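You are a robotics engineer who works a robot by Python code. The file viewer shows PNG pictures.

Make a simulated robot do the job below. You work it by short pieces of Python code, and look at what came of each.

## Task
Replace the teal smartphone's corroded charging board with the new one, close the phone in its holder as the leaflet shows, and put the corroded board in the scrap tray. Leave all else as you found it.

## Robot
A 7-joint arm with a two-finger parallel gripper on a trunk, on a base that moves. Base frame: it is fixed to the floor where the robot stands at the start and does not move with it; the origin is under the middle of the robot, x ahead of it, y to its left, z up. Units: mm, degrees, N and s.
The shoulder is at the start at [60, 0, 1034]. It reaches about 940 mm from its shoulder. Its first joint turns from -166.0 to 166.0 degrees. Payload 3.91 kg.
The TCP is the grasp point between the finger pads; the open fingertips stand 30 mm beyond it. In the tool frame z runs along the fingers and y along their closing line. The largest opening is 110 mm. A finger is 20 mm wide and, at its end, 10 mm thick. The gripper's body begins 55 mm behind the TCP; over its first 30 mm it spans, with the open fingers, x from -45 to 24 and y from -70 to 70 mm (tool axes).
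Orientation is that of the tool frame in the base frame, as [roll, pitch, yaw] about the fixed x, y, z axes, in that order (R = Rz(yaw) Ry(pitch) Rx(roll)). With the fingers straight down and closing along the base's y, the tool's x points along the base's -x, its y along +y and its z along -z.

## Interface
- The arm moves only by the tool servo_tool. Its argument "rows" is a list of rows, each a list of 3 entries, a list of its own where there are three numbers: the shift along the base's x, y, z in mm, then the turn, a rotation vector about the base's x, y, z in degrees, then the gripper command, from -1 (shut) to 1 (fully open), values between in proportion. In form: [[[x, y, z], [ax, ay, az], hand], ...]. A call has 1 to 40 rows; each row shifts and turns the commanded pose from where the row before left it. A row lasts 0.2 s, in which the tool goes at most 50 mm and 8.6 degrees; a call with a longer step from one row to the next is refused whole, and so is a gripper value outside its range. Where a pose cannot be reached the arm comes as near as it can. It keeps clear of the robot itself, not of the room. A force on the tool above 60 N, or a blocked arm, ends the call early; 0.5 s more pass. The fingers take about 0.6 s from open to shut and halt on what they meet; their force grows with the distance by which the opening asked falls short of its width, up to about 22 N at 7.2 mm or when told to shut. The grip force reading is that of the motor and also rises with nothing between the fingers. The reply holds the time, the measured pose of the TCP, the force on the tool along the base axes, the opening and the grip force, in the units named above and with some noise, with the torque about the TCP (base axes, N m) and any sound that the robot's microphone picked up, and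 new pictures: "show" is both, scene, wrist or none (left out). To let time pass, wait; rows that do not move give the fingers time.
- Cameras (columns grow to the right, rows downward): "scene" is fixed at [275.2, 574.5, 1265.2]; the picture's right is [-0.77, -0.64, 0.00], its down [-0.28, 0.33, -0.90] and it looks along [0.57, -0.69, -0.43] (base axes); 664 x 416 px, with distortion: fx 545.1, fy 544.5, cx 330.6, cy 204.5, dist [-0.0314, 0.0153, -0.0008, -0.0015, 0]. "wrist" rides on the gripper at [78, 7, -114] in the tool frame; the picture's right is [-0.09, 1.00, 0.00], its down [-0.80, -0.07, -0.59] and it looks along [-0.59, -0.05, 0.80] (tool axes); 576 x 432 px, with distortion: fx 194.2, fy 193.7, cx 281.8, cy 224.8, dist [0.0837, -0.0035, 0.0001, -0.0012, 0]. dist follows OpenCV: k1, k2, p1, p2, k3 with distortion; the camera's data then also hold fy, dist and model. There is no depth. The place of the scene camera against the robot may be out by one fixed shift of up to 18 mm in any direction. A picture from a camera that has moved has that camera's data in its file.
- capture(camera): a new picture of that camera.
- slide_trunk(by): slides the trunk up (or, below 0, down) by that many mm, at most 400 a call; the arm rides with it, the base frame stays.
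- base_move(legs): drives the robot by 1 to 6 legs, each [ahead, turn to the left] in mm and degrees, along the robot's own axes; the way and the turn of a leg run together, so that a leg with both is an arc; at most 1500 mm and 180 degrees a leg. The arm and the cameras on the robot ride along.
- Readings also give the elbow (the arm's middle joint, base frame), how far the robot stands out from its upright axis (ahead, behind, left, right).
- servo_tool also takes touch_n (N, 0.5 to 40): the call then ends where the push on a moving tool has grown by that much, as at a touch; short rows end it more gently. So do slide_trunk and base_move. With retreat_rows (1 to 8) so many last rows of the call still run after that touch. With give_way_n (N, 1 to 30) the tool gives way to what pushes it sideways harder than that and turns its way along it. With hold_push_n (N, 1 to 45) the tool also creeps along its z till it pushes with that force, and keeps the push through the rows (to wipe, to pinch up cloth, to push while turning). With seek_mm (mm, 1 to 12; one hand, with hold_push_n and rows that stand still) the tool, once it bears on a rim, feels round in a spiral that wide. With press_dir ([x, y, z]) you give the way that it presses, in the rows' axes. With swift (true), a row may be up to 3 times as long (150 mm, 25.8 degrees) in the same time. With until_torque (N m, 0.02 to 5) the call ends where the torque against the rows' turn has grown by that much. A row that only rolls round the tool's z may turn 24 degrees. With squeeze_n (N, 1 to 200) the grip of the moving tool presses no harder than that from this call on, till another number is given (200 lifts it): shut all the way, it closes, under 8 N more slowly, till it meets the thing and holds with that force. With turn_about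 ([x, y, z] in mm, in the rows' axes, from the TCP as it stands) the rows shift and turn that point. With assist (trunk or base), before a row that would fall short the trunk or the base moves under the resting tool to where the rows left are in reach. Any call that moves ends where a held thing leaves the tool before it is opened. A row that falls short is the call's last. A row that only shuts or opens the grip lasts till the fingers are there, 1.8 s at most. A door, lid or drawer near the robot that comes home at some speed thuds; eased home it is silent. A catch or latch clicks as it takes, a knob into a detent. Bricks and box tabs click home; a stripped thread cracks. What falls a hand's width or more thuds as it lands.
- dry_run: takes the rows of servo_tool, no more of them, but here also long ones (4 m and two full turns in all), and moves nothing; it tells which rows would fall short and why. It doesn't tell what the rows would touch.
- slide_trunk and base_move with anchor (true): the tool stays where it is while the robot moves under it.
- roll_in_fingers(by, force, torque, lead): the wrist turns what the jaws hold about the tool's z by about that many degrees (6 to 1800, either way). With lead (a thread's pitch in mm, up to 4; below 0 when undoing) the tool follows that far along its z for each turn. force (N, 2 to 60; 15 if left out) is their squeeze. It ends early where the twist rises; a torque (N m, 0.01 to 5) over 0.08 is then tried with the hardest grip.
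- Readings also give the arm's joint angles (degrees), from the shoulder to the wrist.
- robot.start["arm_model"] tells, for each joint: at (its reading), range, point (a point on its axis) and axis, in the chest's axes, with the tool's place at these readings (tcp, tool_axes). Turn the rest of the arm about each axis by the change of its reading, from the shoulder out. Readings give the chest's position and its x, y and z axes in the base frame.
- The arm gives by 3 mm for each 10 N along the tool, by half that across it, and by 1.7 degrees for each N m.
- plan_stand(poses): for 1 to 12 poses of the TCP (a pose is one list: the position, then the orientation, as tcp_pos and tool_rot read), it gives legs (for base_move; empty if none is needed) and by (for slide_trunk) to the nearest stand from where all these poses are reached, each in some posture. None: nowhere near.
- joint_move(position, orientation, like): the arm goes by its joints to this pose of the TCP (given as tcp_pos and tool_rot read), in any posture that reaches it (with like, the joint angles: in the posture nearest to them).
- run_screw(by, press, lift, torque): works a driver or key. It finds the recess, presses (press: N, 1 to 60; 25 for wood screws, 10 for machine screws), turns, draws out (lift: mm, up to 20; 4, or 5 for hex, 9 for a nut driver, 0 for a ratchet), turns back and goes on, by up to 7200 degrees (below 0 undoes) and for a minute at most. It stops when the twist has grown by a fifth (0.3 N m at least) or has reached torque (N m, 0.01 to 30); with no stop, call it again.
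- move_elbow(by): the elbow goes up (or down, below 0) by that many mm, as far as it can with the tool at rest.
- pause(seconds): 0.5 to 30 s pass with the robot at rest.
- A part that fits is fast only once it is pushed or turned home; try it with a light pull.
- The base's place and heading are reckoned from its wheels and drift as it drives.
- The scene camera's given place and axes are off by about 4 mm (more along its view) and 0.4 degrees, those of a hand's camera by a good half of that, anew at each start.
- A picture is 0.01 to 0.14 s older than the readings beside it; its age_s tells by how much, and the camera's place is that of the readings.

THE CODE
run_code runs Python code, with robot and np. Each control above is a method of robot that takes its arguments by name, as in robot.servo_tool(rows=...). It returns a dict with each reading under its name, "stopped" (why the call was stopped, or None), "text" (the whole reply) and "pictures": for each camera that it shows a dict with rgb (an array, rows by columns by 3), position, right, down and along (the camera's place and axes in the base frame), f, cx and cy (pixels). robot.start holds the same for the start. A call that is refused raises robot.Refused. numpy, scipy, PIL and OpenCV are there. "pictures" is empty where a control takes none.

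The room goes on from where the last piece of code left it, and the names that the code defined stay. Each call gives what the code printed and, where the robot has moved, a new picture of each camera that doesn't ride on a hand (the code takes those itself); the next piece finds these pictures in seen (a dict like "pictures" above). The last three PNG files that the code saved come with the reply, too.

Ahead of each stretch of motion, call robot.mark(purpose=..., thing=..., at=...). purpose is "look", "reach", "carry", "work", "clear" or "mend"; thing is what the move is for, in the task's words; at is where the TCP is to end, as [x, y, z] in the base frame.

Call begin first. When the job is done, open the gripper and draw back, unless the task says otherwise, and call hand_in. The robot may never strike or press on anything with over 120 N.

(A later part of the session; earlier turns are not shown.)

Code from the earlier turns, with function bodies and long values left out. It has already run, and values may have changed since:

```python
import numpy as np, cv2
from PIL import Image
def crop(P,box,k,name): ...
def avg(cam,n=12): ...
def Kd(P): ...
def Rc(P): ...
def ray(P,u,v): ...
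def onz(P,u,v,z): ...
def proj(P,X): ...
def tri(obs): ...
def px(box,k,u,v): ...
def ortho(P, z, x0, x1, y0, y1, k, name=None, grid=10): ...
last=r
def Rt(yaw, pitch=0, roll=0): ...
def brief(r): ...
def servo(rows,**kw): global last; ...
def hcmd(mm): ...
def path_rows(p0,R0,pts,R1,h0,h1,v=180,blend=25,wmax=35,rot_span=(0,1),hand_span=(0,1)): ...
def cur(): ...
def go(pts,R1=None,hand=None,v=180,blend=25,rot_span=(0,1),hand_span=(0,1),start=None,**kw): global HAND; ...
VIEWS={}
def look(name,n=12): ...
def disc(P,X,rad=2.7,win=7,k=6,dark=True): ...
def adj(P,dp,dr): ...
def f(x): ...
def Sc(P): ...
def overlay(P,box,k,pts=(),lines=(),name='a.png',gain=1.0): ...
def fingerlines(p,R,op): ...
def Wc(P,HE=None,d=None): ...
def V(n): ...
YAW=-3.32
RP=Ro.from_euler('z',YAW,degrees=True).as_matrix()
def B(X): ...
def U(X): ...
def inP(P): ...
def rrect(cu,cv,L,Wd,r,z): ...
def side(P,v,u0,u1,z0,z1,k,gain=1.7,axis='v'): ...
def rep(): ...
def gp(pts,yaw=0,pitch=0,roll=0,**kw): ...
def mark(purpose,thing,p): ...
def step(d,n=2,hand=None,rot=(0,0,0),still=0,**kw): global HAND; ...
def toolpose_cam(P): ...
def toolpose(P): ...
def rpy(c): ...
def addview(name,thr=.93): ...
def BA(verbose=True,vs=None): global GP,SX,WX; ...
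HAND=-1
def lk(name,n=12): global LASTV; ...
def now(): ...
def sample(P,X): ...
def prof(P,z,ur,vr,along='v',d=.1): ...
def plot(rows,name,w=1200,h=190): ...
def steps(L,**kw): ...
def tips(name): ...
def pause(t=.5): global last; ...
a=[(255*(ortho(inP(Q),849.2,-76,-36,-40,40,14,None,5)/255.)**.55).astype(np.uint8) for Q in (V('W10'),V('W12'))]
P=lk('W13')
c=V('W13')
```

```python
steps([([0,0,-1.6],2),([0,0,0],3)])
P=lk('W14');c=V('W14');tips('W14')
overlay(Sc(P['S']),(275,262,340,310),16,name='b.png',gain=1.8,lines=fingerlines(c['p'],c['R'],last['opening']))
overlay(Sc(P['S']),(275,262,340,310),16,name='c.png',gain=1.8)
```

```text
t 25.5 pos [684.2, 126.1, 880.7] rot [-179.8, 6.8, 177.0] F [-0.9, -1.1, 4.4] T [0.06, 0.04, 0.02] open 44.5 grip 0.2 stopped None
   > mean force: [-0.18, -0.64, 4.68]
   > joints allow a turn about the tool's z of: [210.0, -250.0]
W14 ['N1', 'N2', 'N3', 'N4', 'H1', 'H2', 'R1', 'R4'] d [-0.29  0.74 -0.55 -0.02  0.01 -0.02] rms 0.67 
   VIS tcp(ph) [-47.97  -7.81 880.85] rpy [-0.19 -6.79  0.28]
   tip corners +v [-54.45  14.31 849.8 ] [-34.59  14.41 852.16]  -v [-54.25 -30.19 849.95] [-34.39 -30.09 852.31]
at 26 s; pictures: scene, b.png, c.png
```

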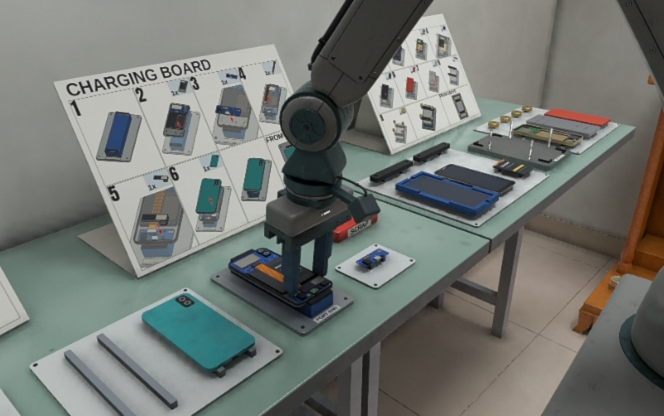

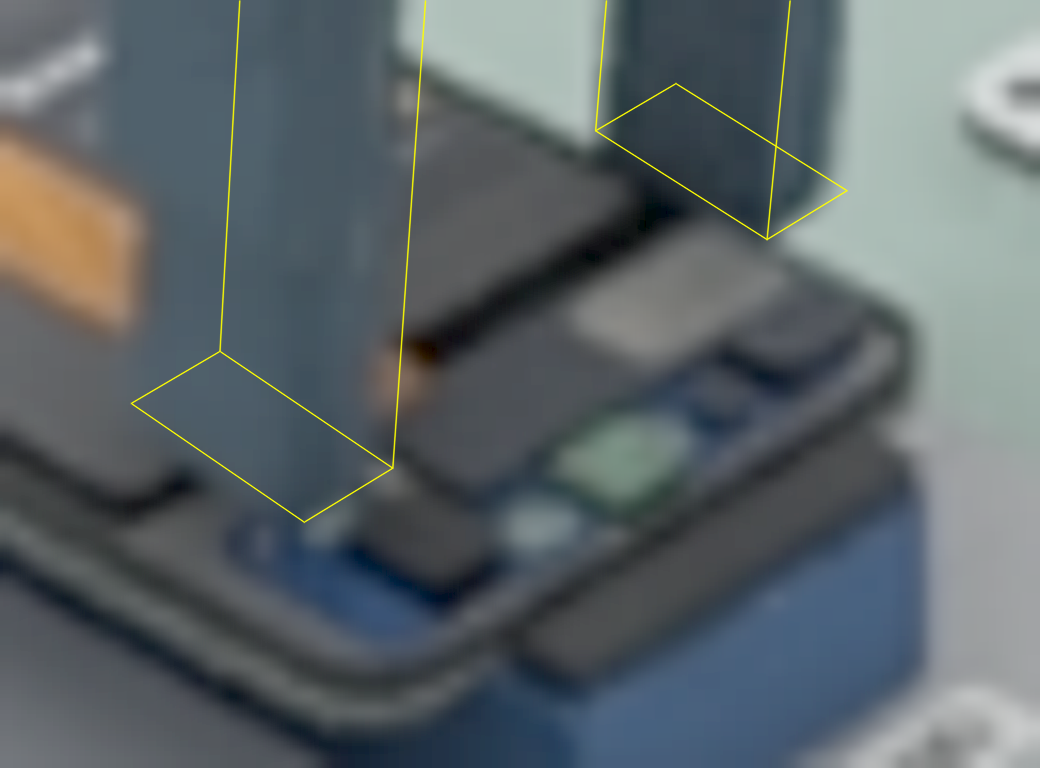

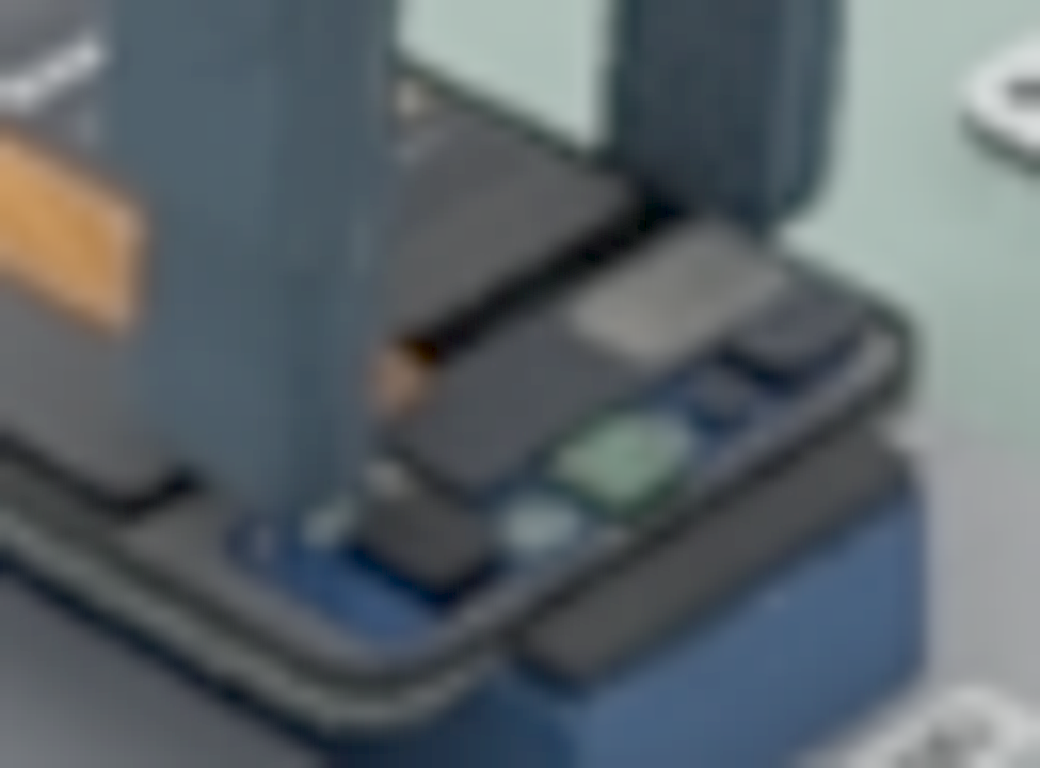

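```python
mark('mend','speaker module',[-48.5,-8,878.7])
steps([([0,0,2.0],1)])
HAND=hcmd(50)
steps([([0,0,0],1)])
steps([([0,0,-5.4],9)],touch_n=2.0)
P=lk('W15');c=V('W15');tips('W15')
overlay(c,(225,150,345,250),10,name='a.png',gain=1.8)
overlay(Sc(P['S']),(275,262,340,310),16,name='c.png',gain=1.8)
```

```text
t 25.9 pos [684.3, 126.1, 880.9] rot [-179.8, 6.6, 177.1] F [-0.1, -0.1, 1.4] T [0.02, 0.01, -0.01] open 44.5 grip 0.0 stopped None
   > joints allow a turn about the tool's z of: [210.0, -250.0]
t 26.5 pos [684.2, 126.3, 880.9] rot [-179.8, 6.6, 177.1] F [0.5, -0.5, 0.9] T [0.0, 0.01, -0.01] open 50.3 grip 0.1 stopped None
   > mean force: [-0.03, -0.25, 0.4]
   > joints allow a turn about the tool's z of: [210.0, -250.0]
t 27.7 pos [684.2, 126.3, 880.8] rot [-179.8, 6.6, 177.1] F [-0.1, -0.5, 0.9] T [-0.01, 0.05, 0.01] open 50.3 grip 0.0 stopped stopped in row 3: the force on the tool changed by as much as was asked; the commanded pose now lies on the row's line, as far along as the tool got
   > joints allow a turn about the tool's z of: [210.0, -250.0]
   > stopped in row 3: the force on the tool changed by as much as was asked; the commanded pose now lies on the row's line, as far along as the tool got
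W15 ['N1', 'N2', 'N3', 'N4', 'H1', 'H2', 'R1'] d [-0.38  0.74 -0.52 -0.05 -0.04 -0.06] rms 0.67 
   VIS tcp(ph) [-48.08  -7.63 880.94] rpy [-0.26 -6.71  0.3 ]
   tip corners +v [-54.62  17.35 849.86] [-34.76  17.45 852.2 ]  -v [-54.39 -32.95 850.09] [-34.53 -32.85 852.42]
at 28 s; pictures: scene, a.png, c.png
```

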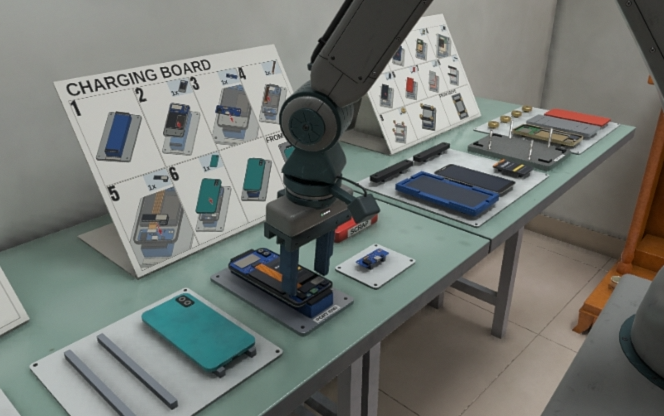

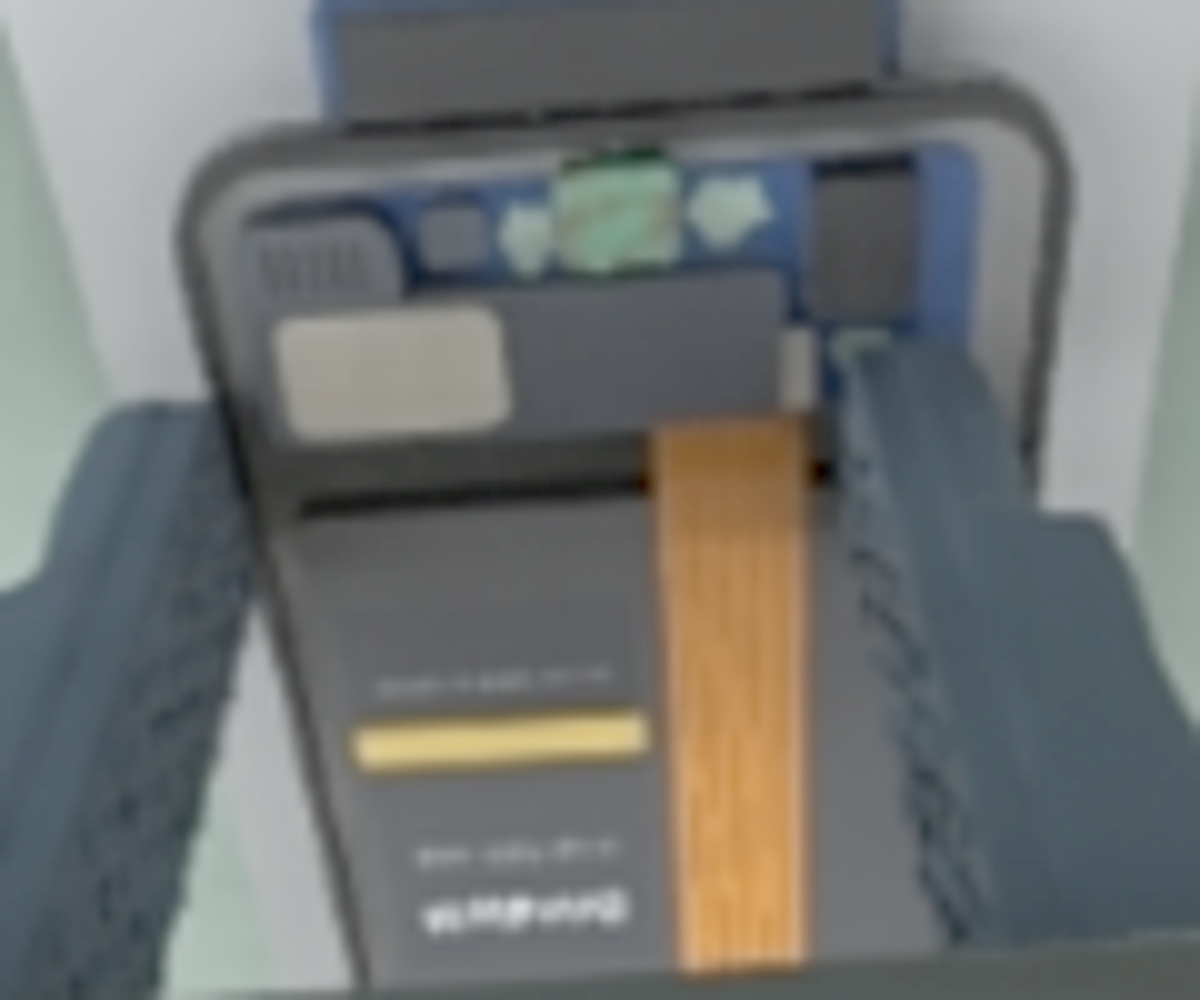

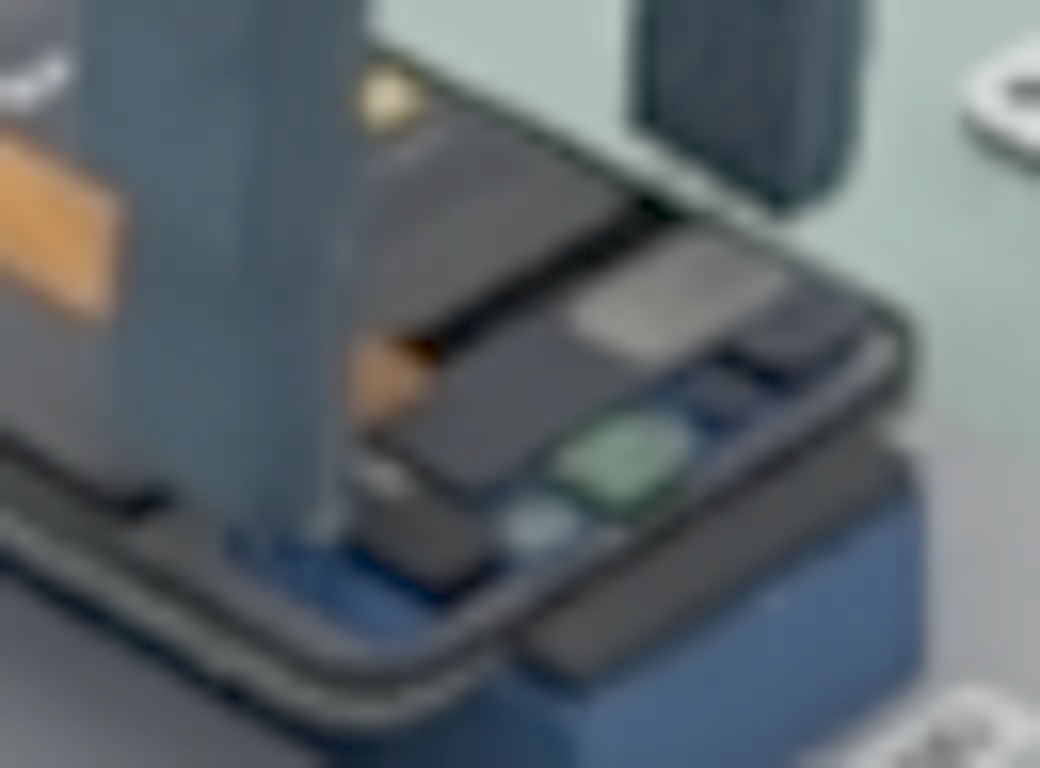

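```python
c=V('W15');P=VIEWS['W15']
def TL(c,L): return [np.array(l,float)@c['R'].T+c['p'] for l in L]
L=[np.linspace([21.7,-58,-55],[21.7,58,-55],20)]
overlay(c,(100,230,450,300),4,name='a.png',gain=1.8,lines=TL(c,L))
c3=V('W2');overlay(Sc(VIEWS['W2']['S']),(315,110,415,220),9,name='b.png',gain=1.8,lines=TL(c3,L)+fingerlines(c3['p'],c3['R'],110.2))
a=[(255*(ortho(inP(Q),845.3,-72,-38,5,37,18,None,2.5)/255.)**.7).astype(np.uint8) for Q in (V('W7'),V('W10'))];Image.fromarray(np.hstack(a)).save('c.png')
```

```text
at 28 s; pictures: a.png, b.png, c.png
```

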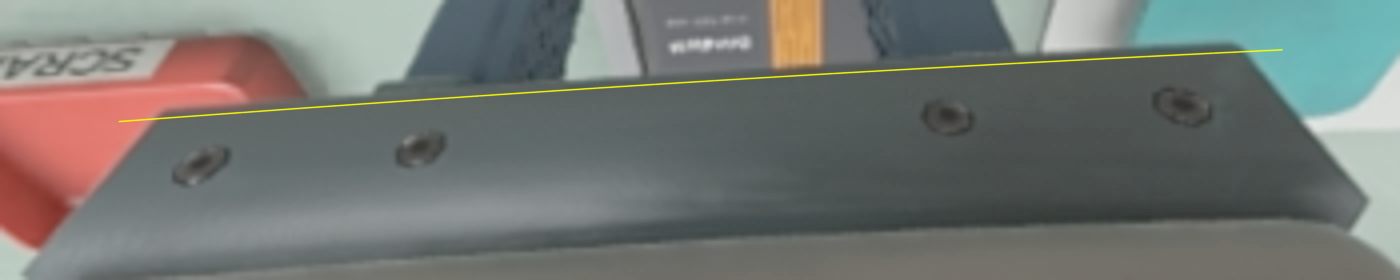

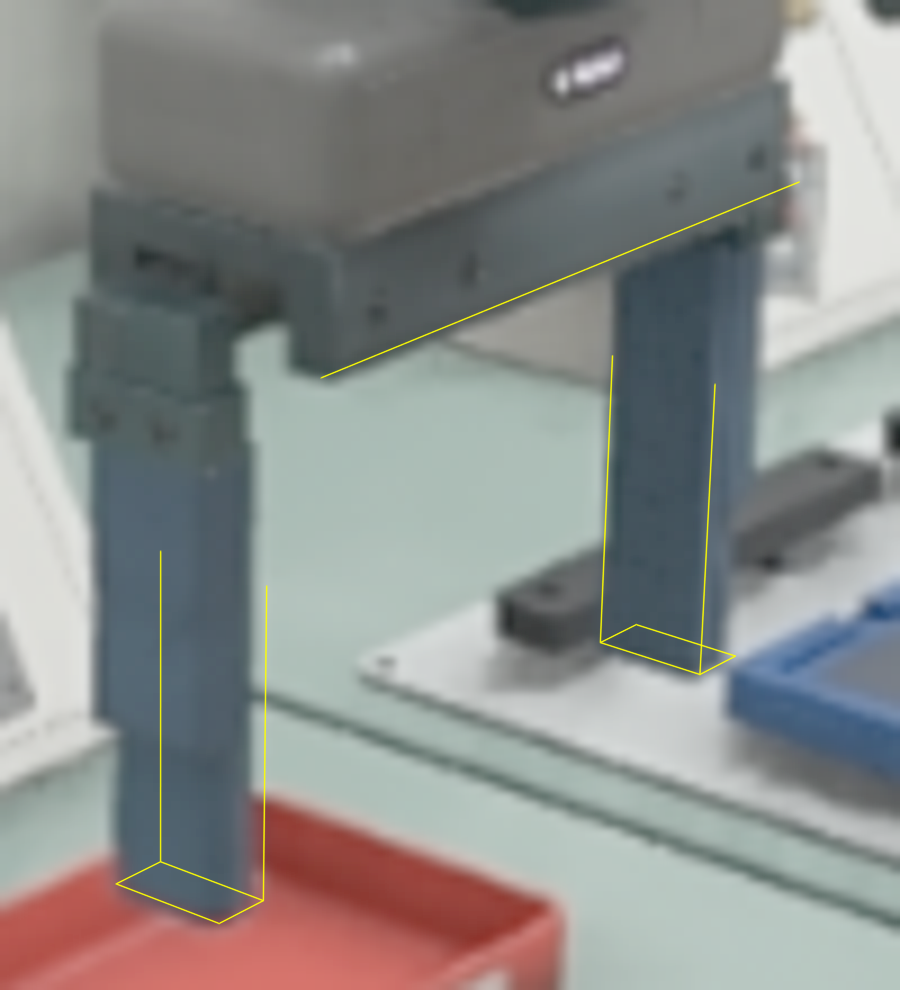

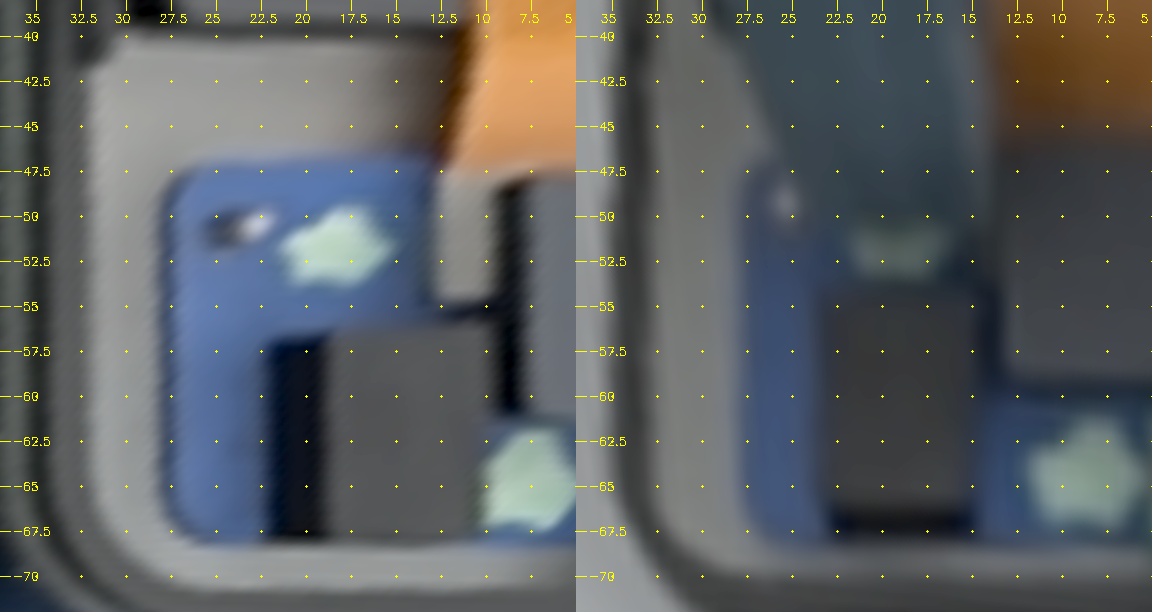

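```python
steps([([0.4,0,0.8],1),([2.0,-0.3,0],2)])
steps([([0,0,-4.2],7)],touch_n=2.0)
P=lk('W16');c=V('W16');tips('W16')
overlay(c,(225,150,345,250),10,name='a.png',gain=1.8)
overlay(Sc(P['S']),(275,262,340,310),16,name='c.png',gain=1.8)
```

```text
t 28.5 pos [685.3, 126.5, 880.8] rot [-179.8, 6.6, 177.1] F [-0.3, 0.4, 0.7] T [0.0, 0.03, -0.01] open 50.3 grip 0.0 stopped None
   > joints allow a turn about the tool's z of: [210.0, -250.0]
t 29.7 pos [686.8, 127.2, 879.9] rot [-179.8, 6.6, 177.1] F [0.1, -0.8, 0.0] T [-0.01, 0.01, -0.01] open 50.3 grip 0.1 stopped stopped in row 3: the force on the tool changed by as much as was asked; the commanded pose now lies on the row's line, as far along as the tool got
   > joints allow a turn about the tool's z of: [210.0, -250.0]
   > stopped in row 3: the force on the tool changed by as much as was asked; the commanded pose now lies on the row's line, as far along as the tool got
W16 ['N1', 'N2', 'N3', 'N4', 'H1', 'H2', 'R1', 'R4'] d [-0.83 -0.15  0.36 -0.01 -0.05 -0.06] rms 0.61 
   VIS tcp(ph) [-45.28  -7.95 880.8 ] rpy [-0.27 -6.75  0.31]
   tip corners +v [-51.81  17.02 849.71] [-31.95  17.13 852.06]  -v [-51.56 -33.27 849.95] [-31.7  -33.17 852.3 ]
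at 30 s; pictures: scene, a.png, c.png
```

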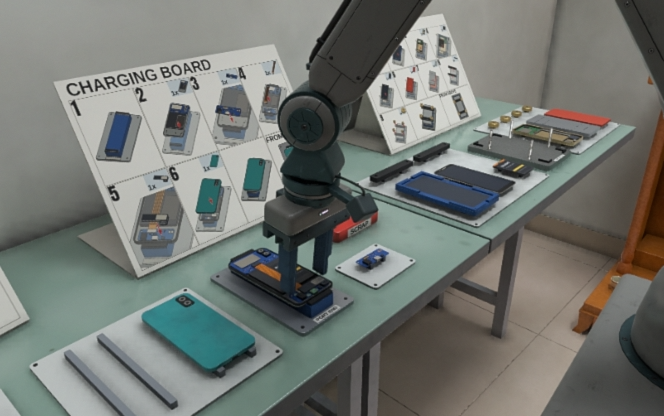

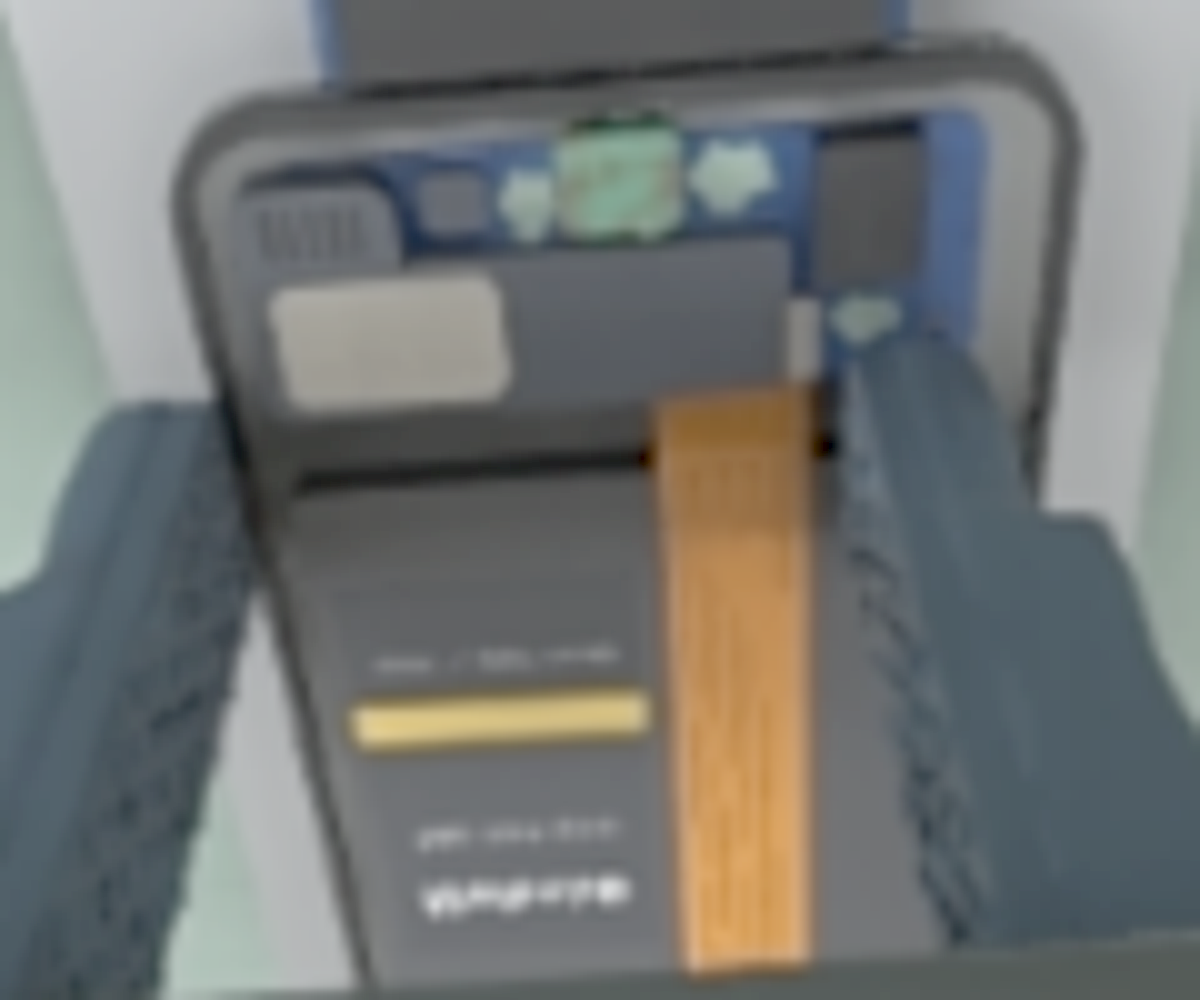

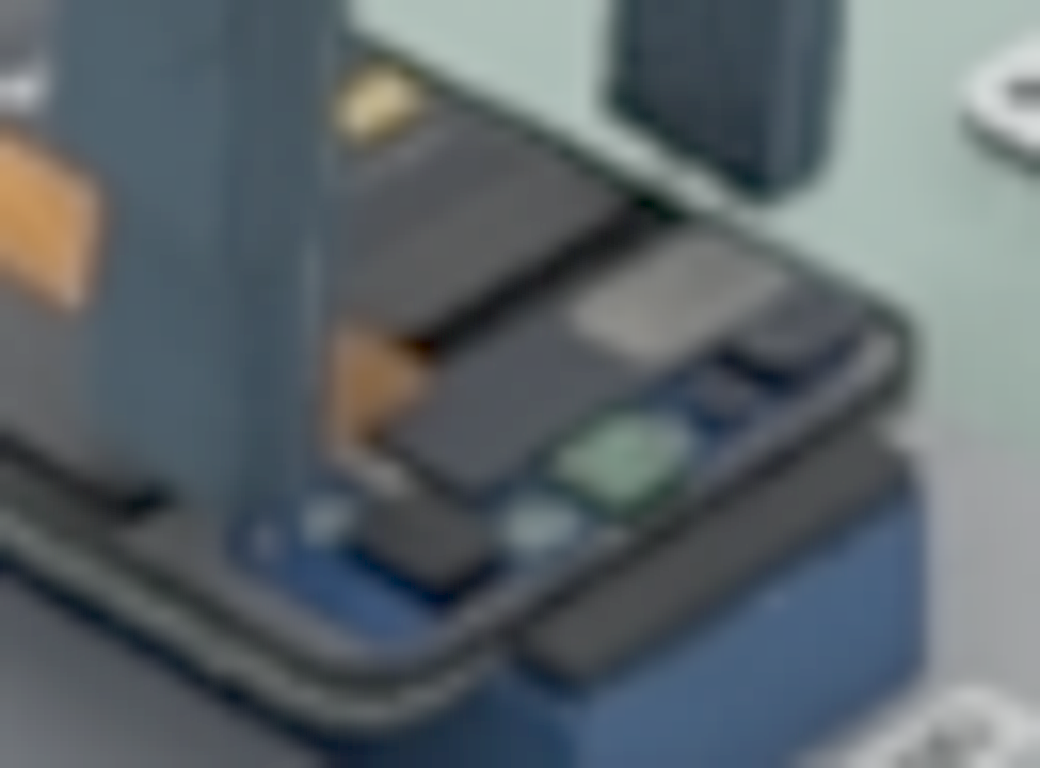

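```python
mark('reach','speaker module',[-49,-8.2,881.3])
steps([([0,0,1.8],1),([-3.5,-0.2,0.2],2)])
HAND=hcmd(44.5)
steps([([0,0,0],2),([0,0,-2.8],5)],touch_n=1.5)
P=lk('W17');c=V('W17');tips('W17')
```

```text
t 30.5 pos [684.1, 125.7, 883.1] rot [-179.8, 6.6, 177.1] F [0.1, 0.8, -1.0] T [0.0, 0.02, -0.02] open 50.3 grip 0.1 stopped None
   > joints allow a turn about the tool's z of: [210.0, -250.0]
t 32.6 pos [681.1, 126.6, 881.1] rot [-179.8, 6.6, 177.1] F [-0.3, -0.6, -0.1] T [0.05, 0.0, -0.05] open 44.4 grip 0.0 stopped stopped in row 7: the force on the tool changed by as much as was asked; the commanded pose now lies on the row's line, as far along as the tool got
   > joints allow a turn about the tool's z of: [210.0, -250.0]
   > stopped in row 7: the force on the tool changed by as much as was asked; the commanded pose now lies on the row's line, as far along as the tool got
W17 ['N1', 'N2', 'N3', 'N4', 'H1', 'H2', 'R1'] d [ 0.38 -0.14 -0.58 -0.07 -0.01 -0.06] rms 0.66 
   VIS tcp(ph) [-49.38  -7.89 881.15] rpy [-0.29 -6.71  0.31]
   tip corners +v [-55.91  14.12 850.08] [-36.05  14.23 852.42]  -v [-55.7  -30.28 850.3 ] [-35.84 -30.17 852.64]
at 33 s; pictures: scene
```

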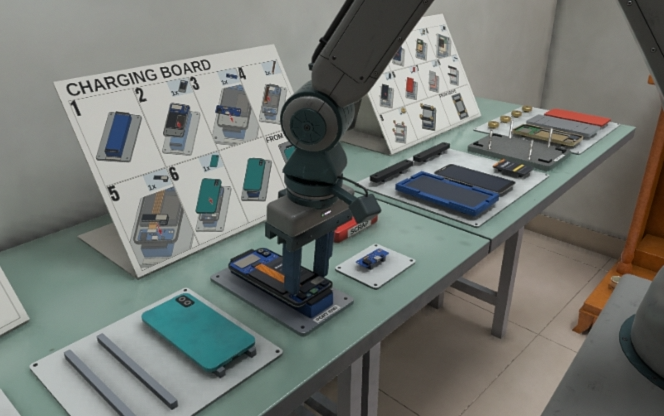

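```python
HAND=hcmd(33)
steps([([0,0,0],3)])
P=lk('Gspk');c=V('Gspk');tips('Gspk')
overlay(c,(225,150,345,250),10,name='a.png',gain=1.8)
overlay(Sc(P['S']),(275,262,340,310),16,name='c.png',gain=1.8)
```

```text
t 33.6 pos [681.2, 126.4, 881.2] rot [-179.8, 6.6, 177.1] F [-0.2, -0.2, 0.6] T [0.02, -0.01, 0.02] open 40.9 grip 21.4 stopped None
   > mean force: [0.05, -0.61, 0.44]
   > joints allow a turn about the tool's z of: [210.0, -250.0]
Gspk ['N1', 'N2', 'N3', 'N4', 'H1', 'H2', 'R1'] d [ 0.38 -0.21 -0.61 -0.07 -0.02 -0.06] rms 0.72 
   VIS tcp(ph) [-49.31  -8.13 881.22] rpy [-0.3  -6.72  0.29]
   tip corners +v [-55.83  12.13 850.15] [-35.97  12.23 852.49]  -v [-55.64 -28.77 850.36] [-35.78 -28.67 852.7 ]
at 34 s; pictures: scene, a.png, c.png
```

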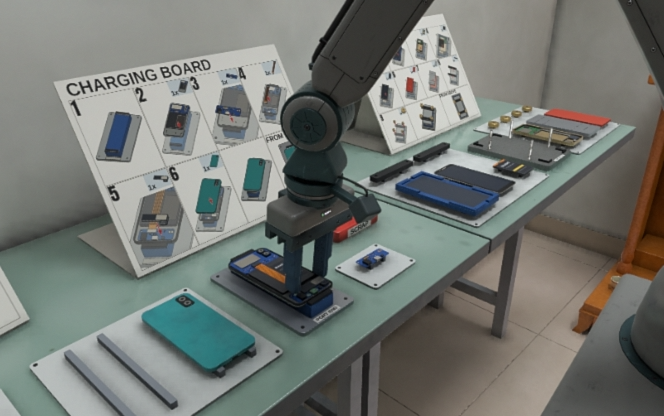

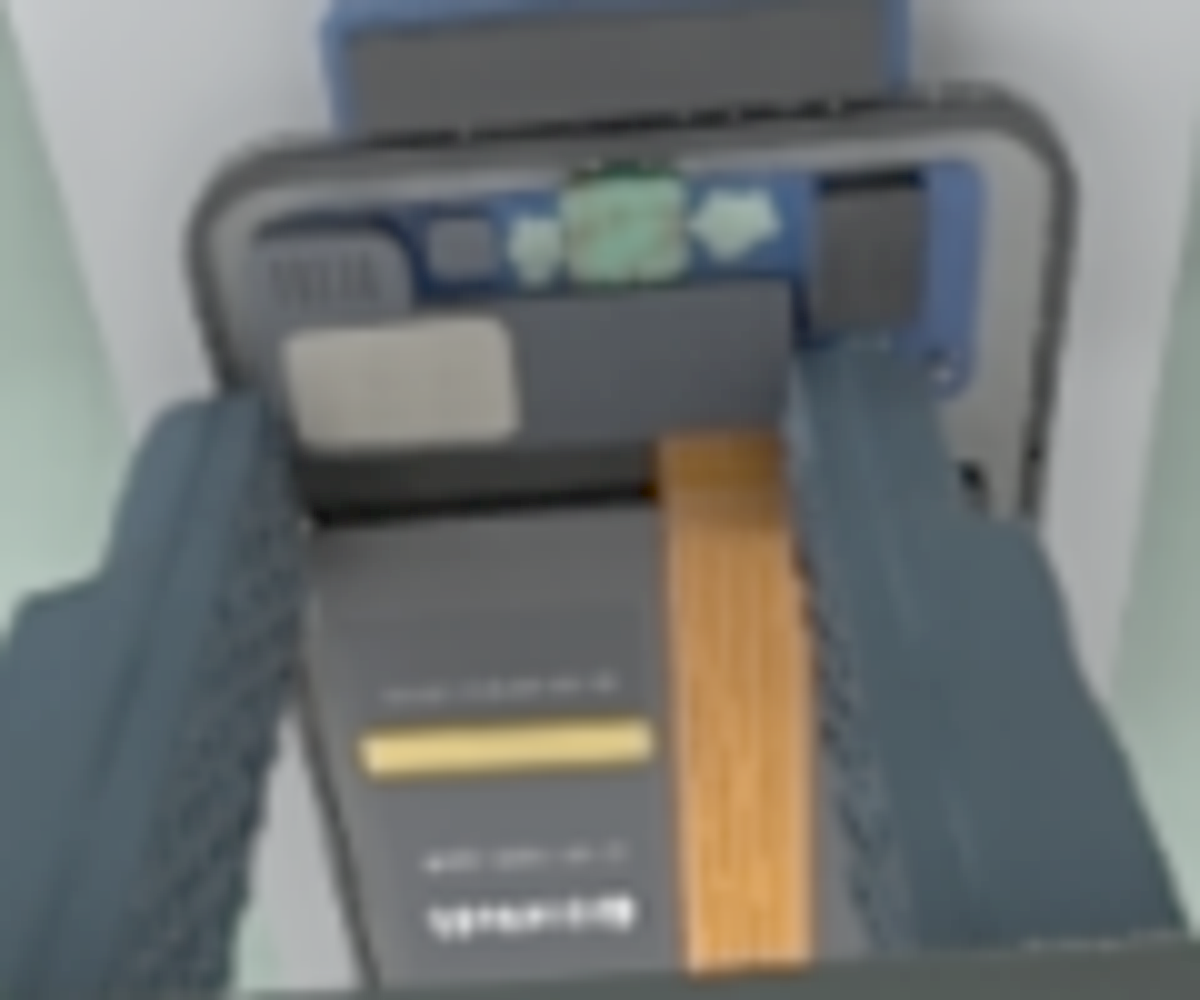

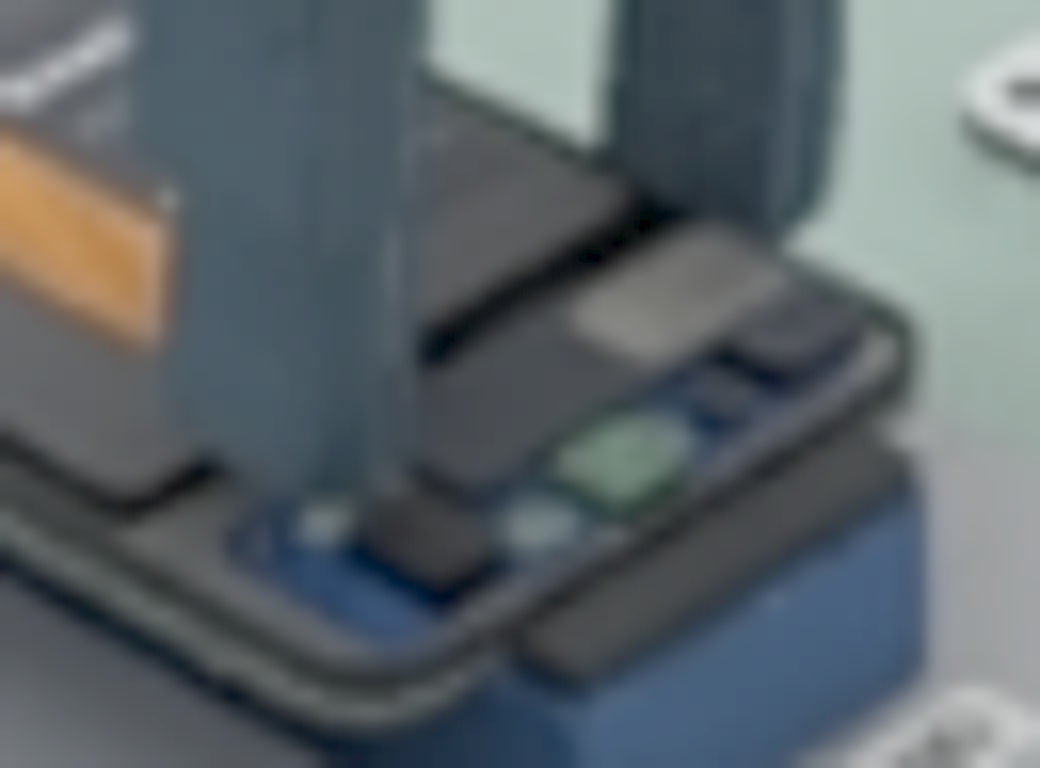

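```python
mark('work','speaker module',[-49.3,-8.1,892])
HAND=-1
steps([([0,0,5],5),([0,0,7],3)])
P=lk('W18');c=V('W18');tips('W18')
overlay(c,(225,150,345,250),10,name='a.png',gain=1.8)
overlay(Sc(P['S']),(275,255,340,310),16,name='c.png',gain=1.8)
```

```text
t 35.6 pos [683.1, 126.7, 892.0] rot [-179.6, 6.6, 176.9] F [-0.4, -0.7, -0.3] T [-0.03, -0.02, 0.04] open 40.9 grip 21.8 stopped None
   > joints allow a turn about the tool's z of: [210.0, -250.0]
   > heard: pop
W18 ['N1', 'N2', 'N3', 'N4', 'H1', 'H2', 'R1'] d [-0.29 -0.28  0.23  0.03 -0.01  0.05] rms 0.61 
   VIS tcp(ph) [-49.33  -8.75 892.38] rpy [-0.32 -6.69  0.29]
   tip corners +v [-55.86  11.5  861.31] [-36.    11.6  863.64]  -v [-55.68 -29.4  861.53] [-35.82 -29.3  863.86]
at 36 s; pictures: scene, a.png, c.png
```

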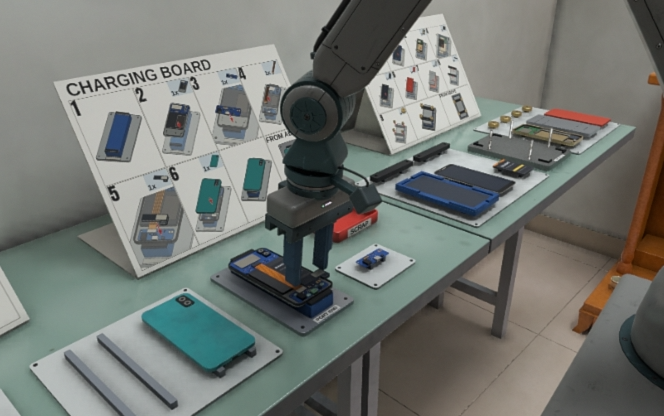

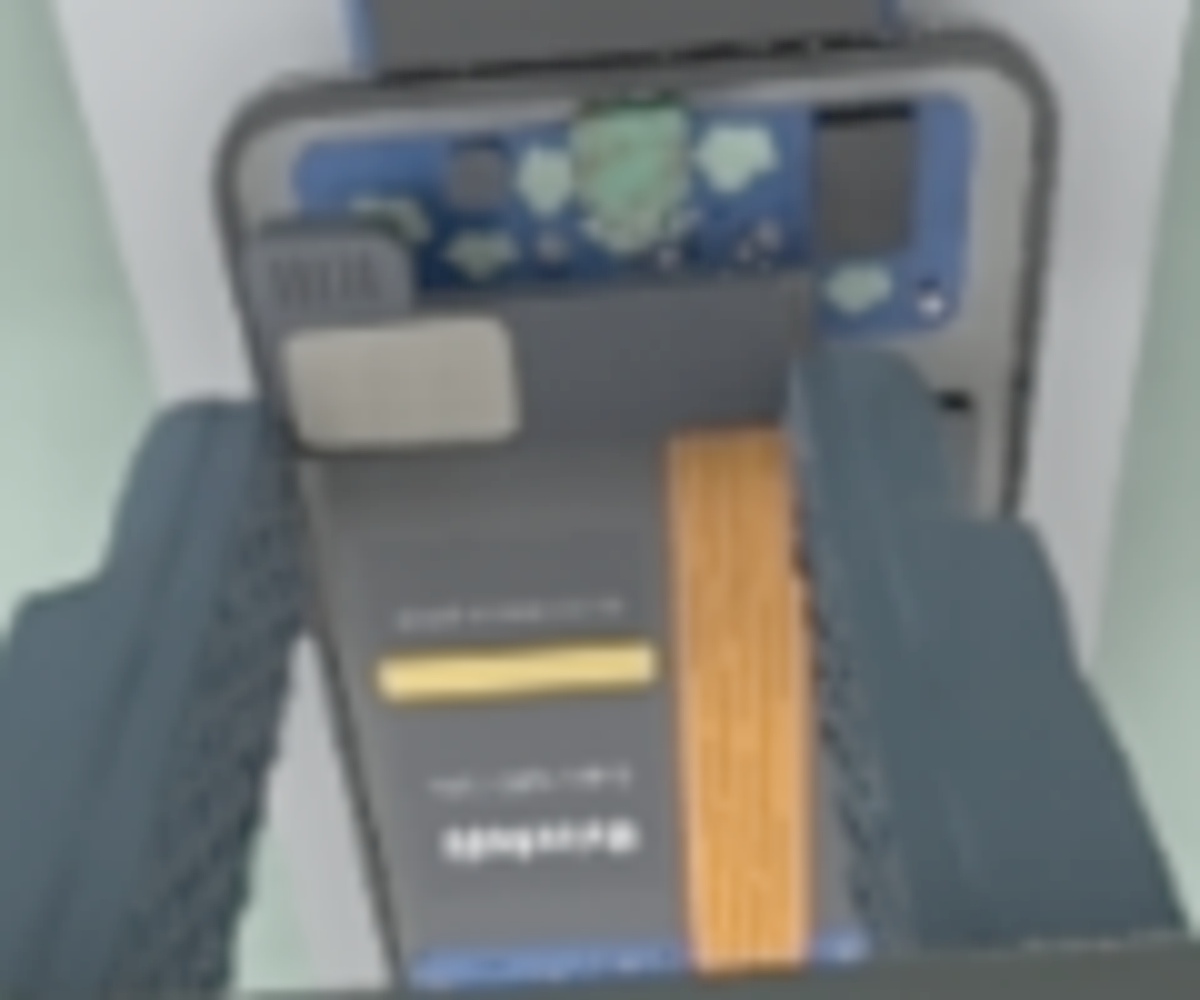

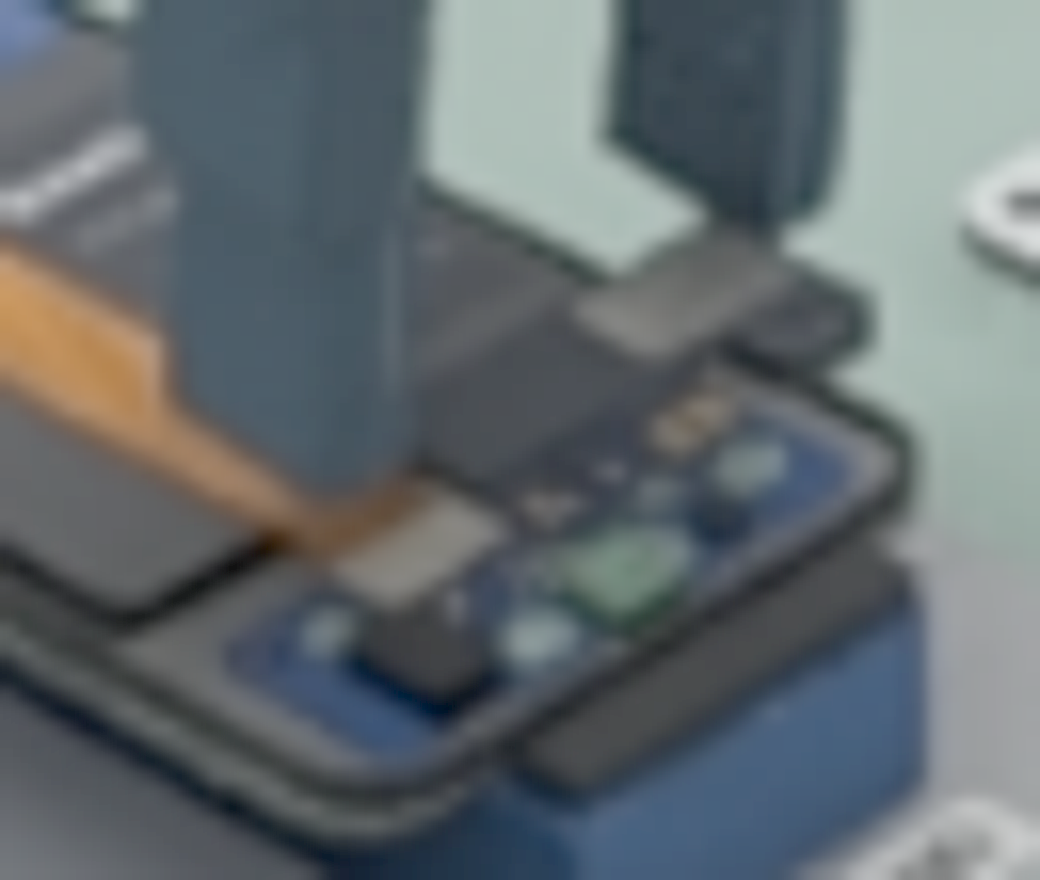

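```python
DZ=2.5
def tips(name):
    c=inP(V(name));op=VIEWS[name]['reading']['opening'];t=30+DZ
    print('   real tip corners +v',c['p']+c['R']@[10,op/2,t],c['p']+c['R']@[-10,op/2,t],' -v',c['p']+c['R']@[10,-op/2,t],c['p']+c['R']@[-10,-op/2,t])
def gp(pts,yaw=0,pitch=0,roll=0,**kw):
    return go([B(p) for p in pts],Rt(YAW+yaw,pitch,roll),start=now(),**kw)
mark('carry','speaker module',[22,-100,855.3])
gp([[-49.3,-8.7,903],[22,-100,903],[22,-100,861]],pitch=-6.72,roll=-.3,yaw=.29,v=110,blend=28)
steps([([0,0,-8.5],10)],touch_n=1.5)
P=lk('W19');c=V('W19');tips('W19')
crop(P,(0,0,576,432),2,'a.png')
overlay(Sc(P['S']),(250,225,345,310),12,name='b.png',gain=1.6)
a=[(255*(ortho(inP(Q),848,-80,75,-40,40,7,None,10)/255.)**.7).astype(np.uint8) for Q in (V('W19'),V('W7'))];Image.fromarray(np.hstack(a)).save('c.png')
```

```text
t 38.2 pos [749.7, 30.6, 862.0] rot [-179.6, 6.6, 176.9] F [0.5, -0.2, 0.3] T [-0.01, 0.02, 0.0] open 40.9 grip 21.7 stopped None
   > joints allow a turn about the tool's z of: [220.0, -230.0]
t 40.5 pos [748.5, 30.5, 854.2] rot [-179.6, 6.7, 177.0] F [-0.4, -0.8, 0.6] T [-0.04, -0.02, -0.05] open 40.9 grip 21.7 stopped None
   > joints allow a turn about the tool's z of: [220.0, -230.0]
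W19 ['N3', 'N4', 'R3'] d [-0.27 -0.13 -0.39  0.01 -0.01  0.01] rms 0.26 
   VIS tcp(ph) [ 21.8  -99.9  854.17] rpy [-0.29 -6.74  0.3 ]
   real tip corners +v [ 15.59 -79.65 820.62] [ 35.45 -79.55 822.96]  -v [  15.78 -120.55  820.82] [  35.64 -120.45  823.17]
at 41 s; pictures: scene, a.png, b.png, c.png
```

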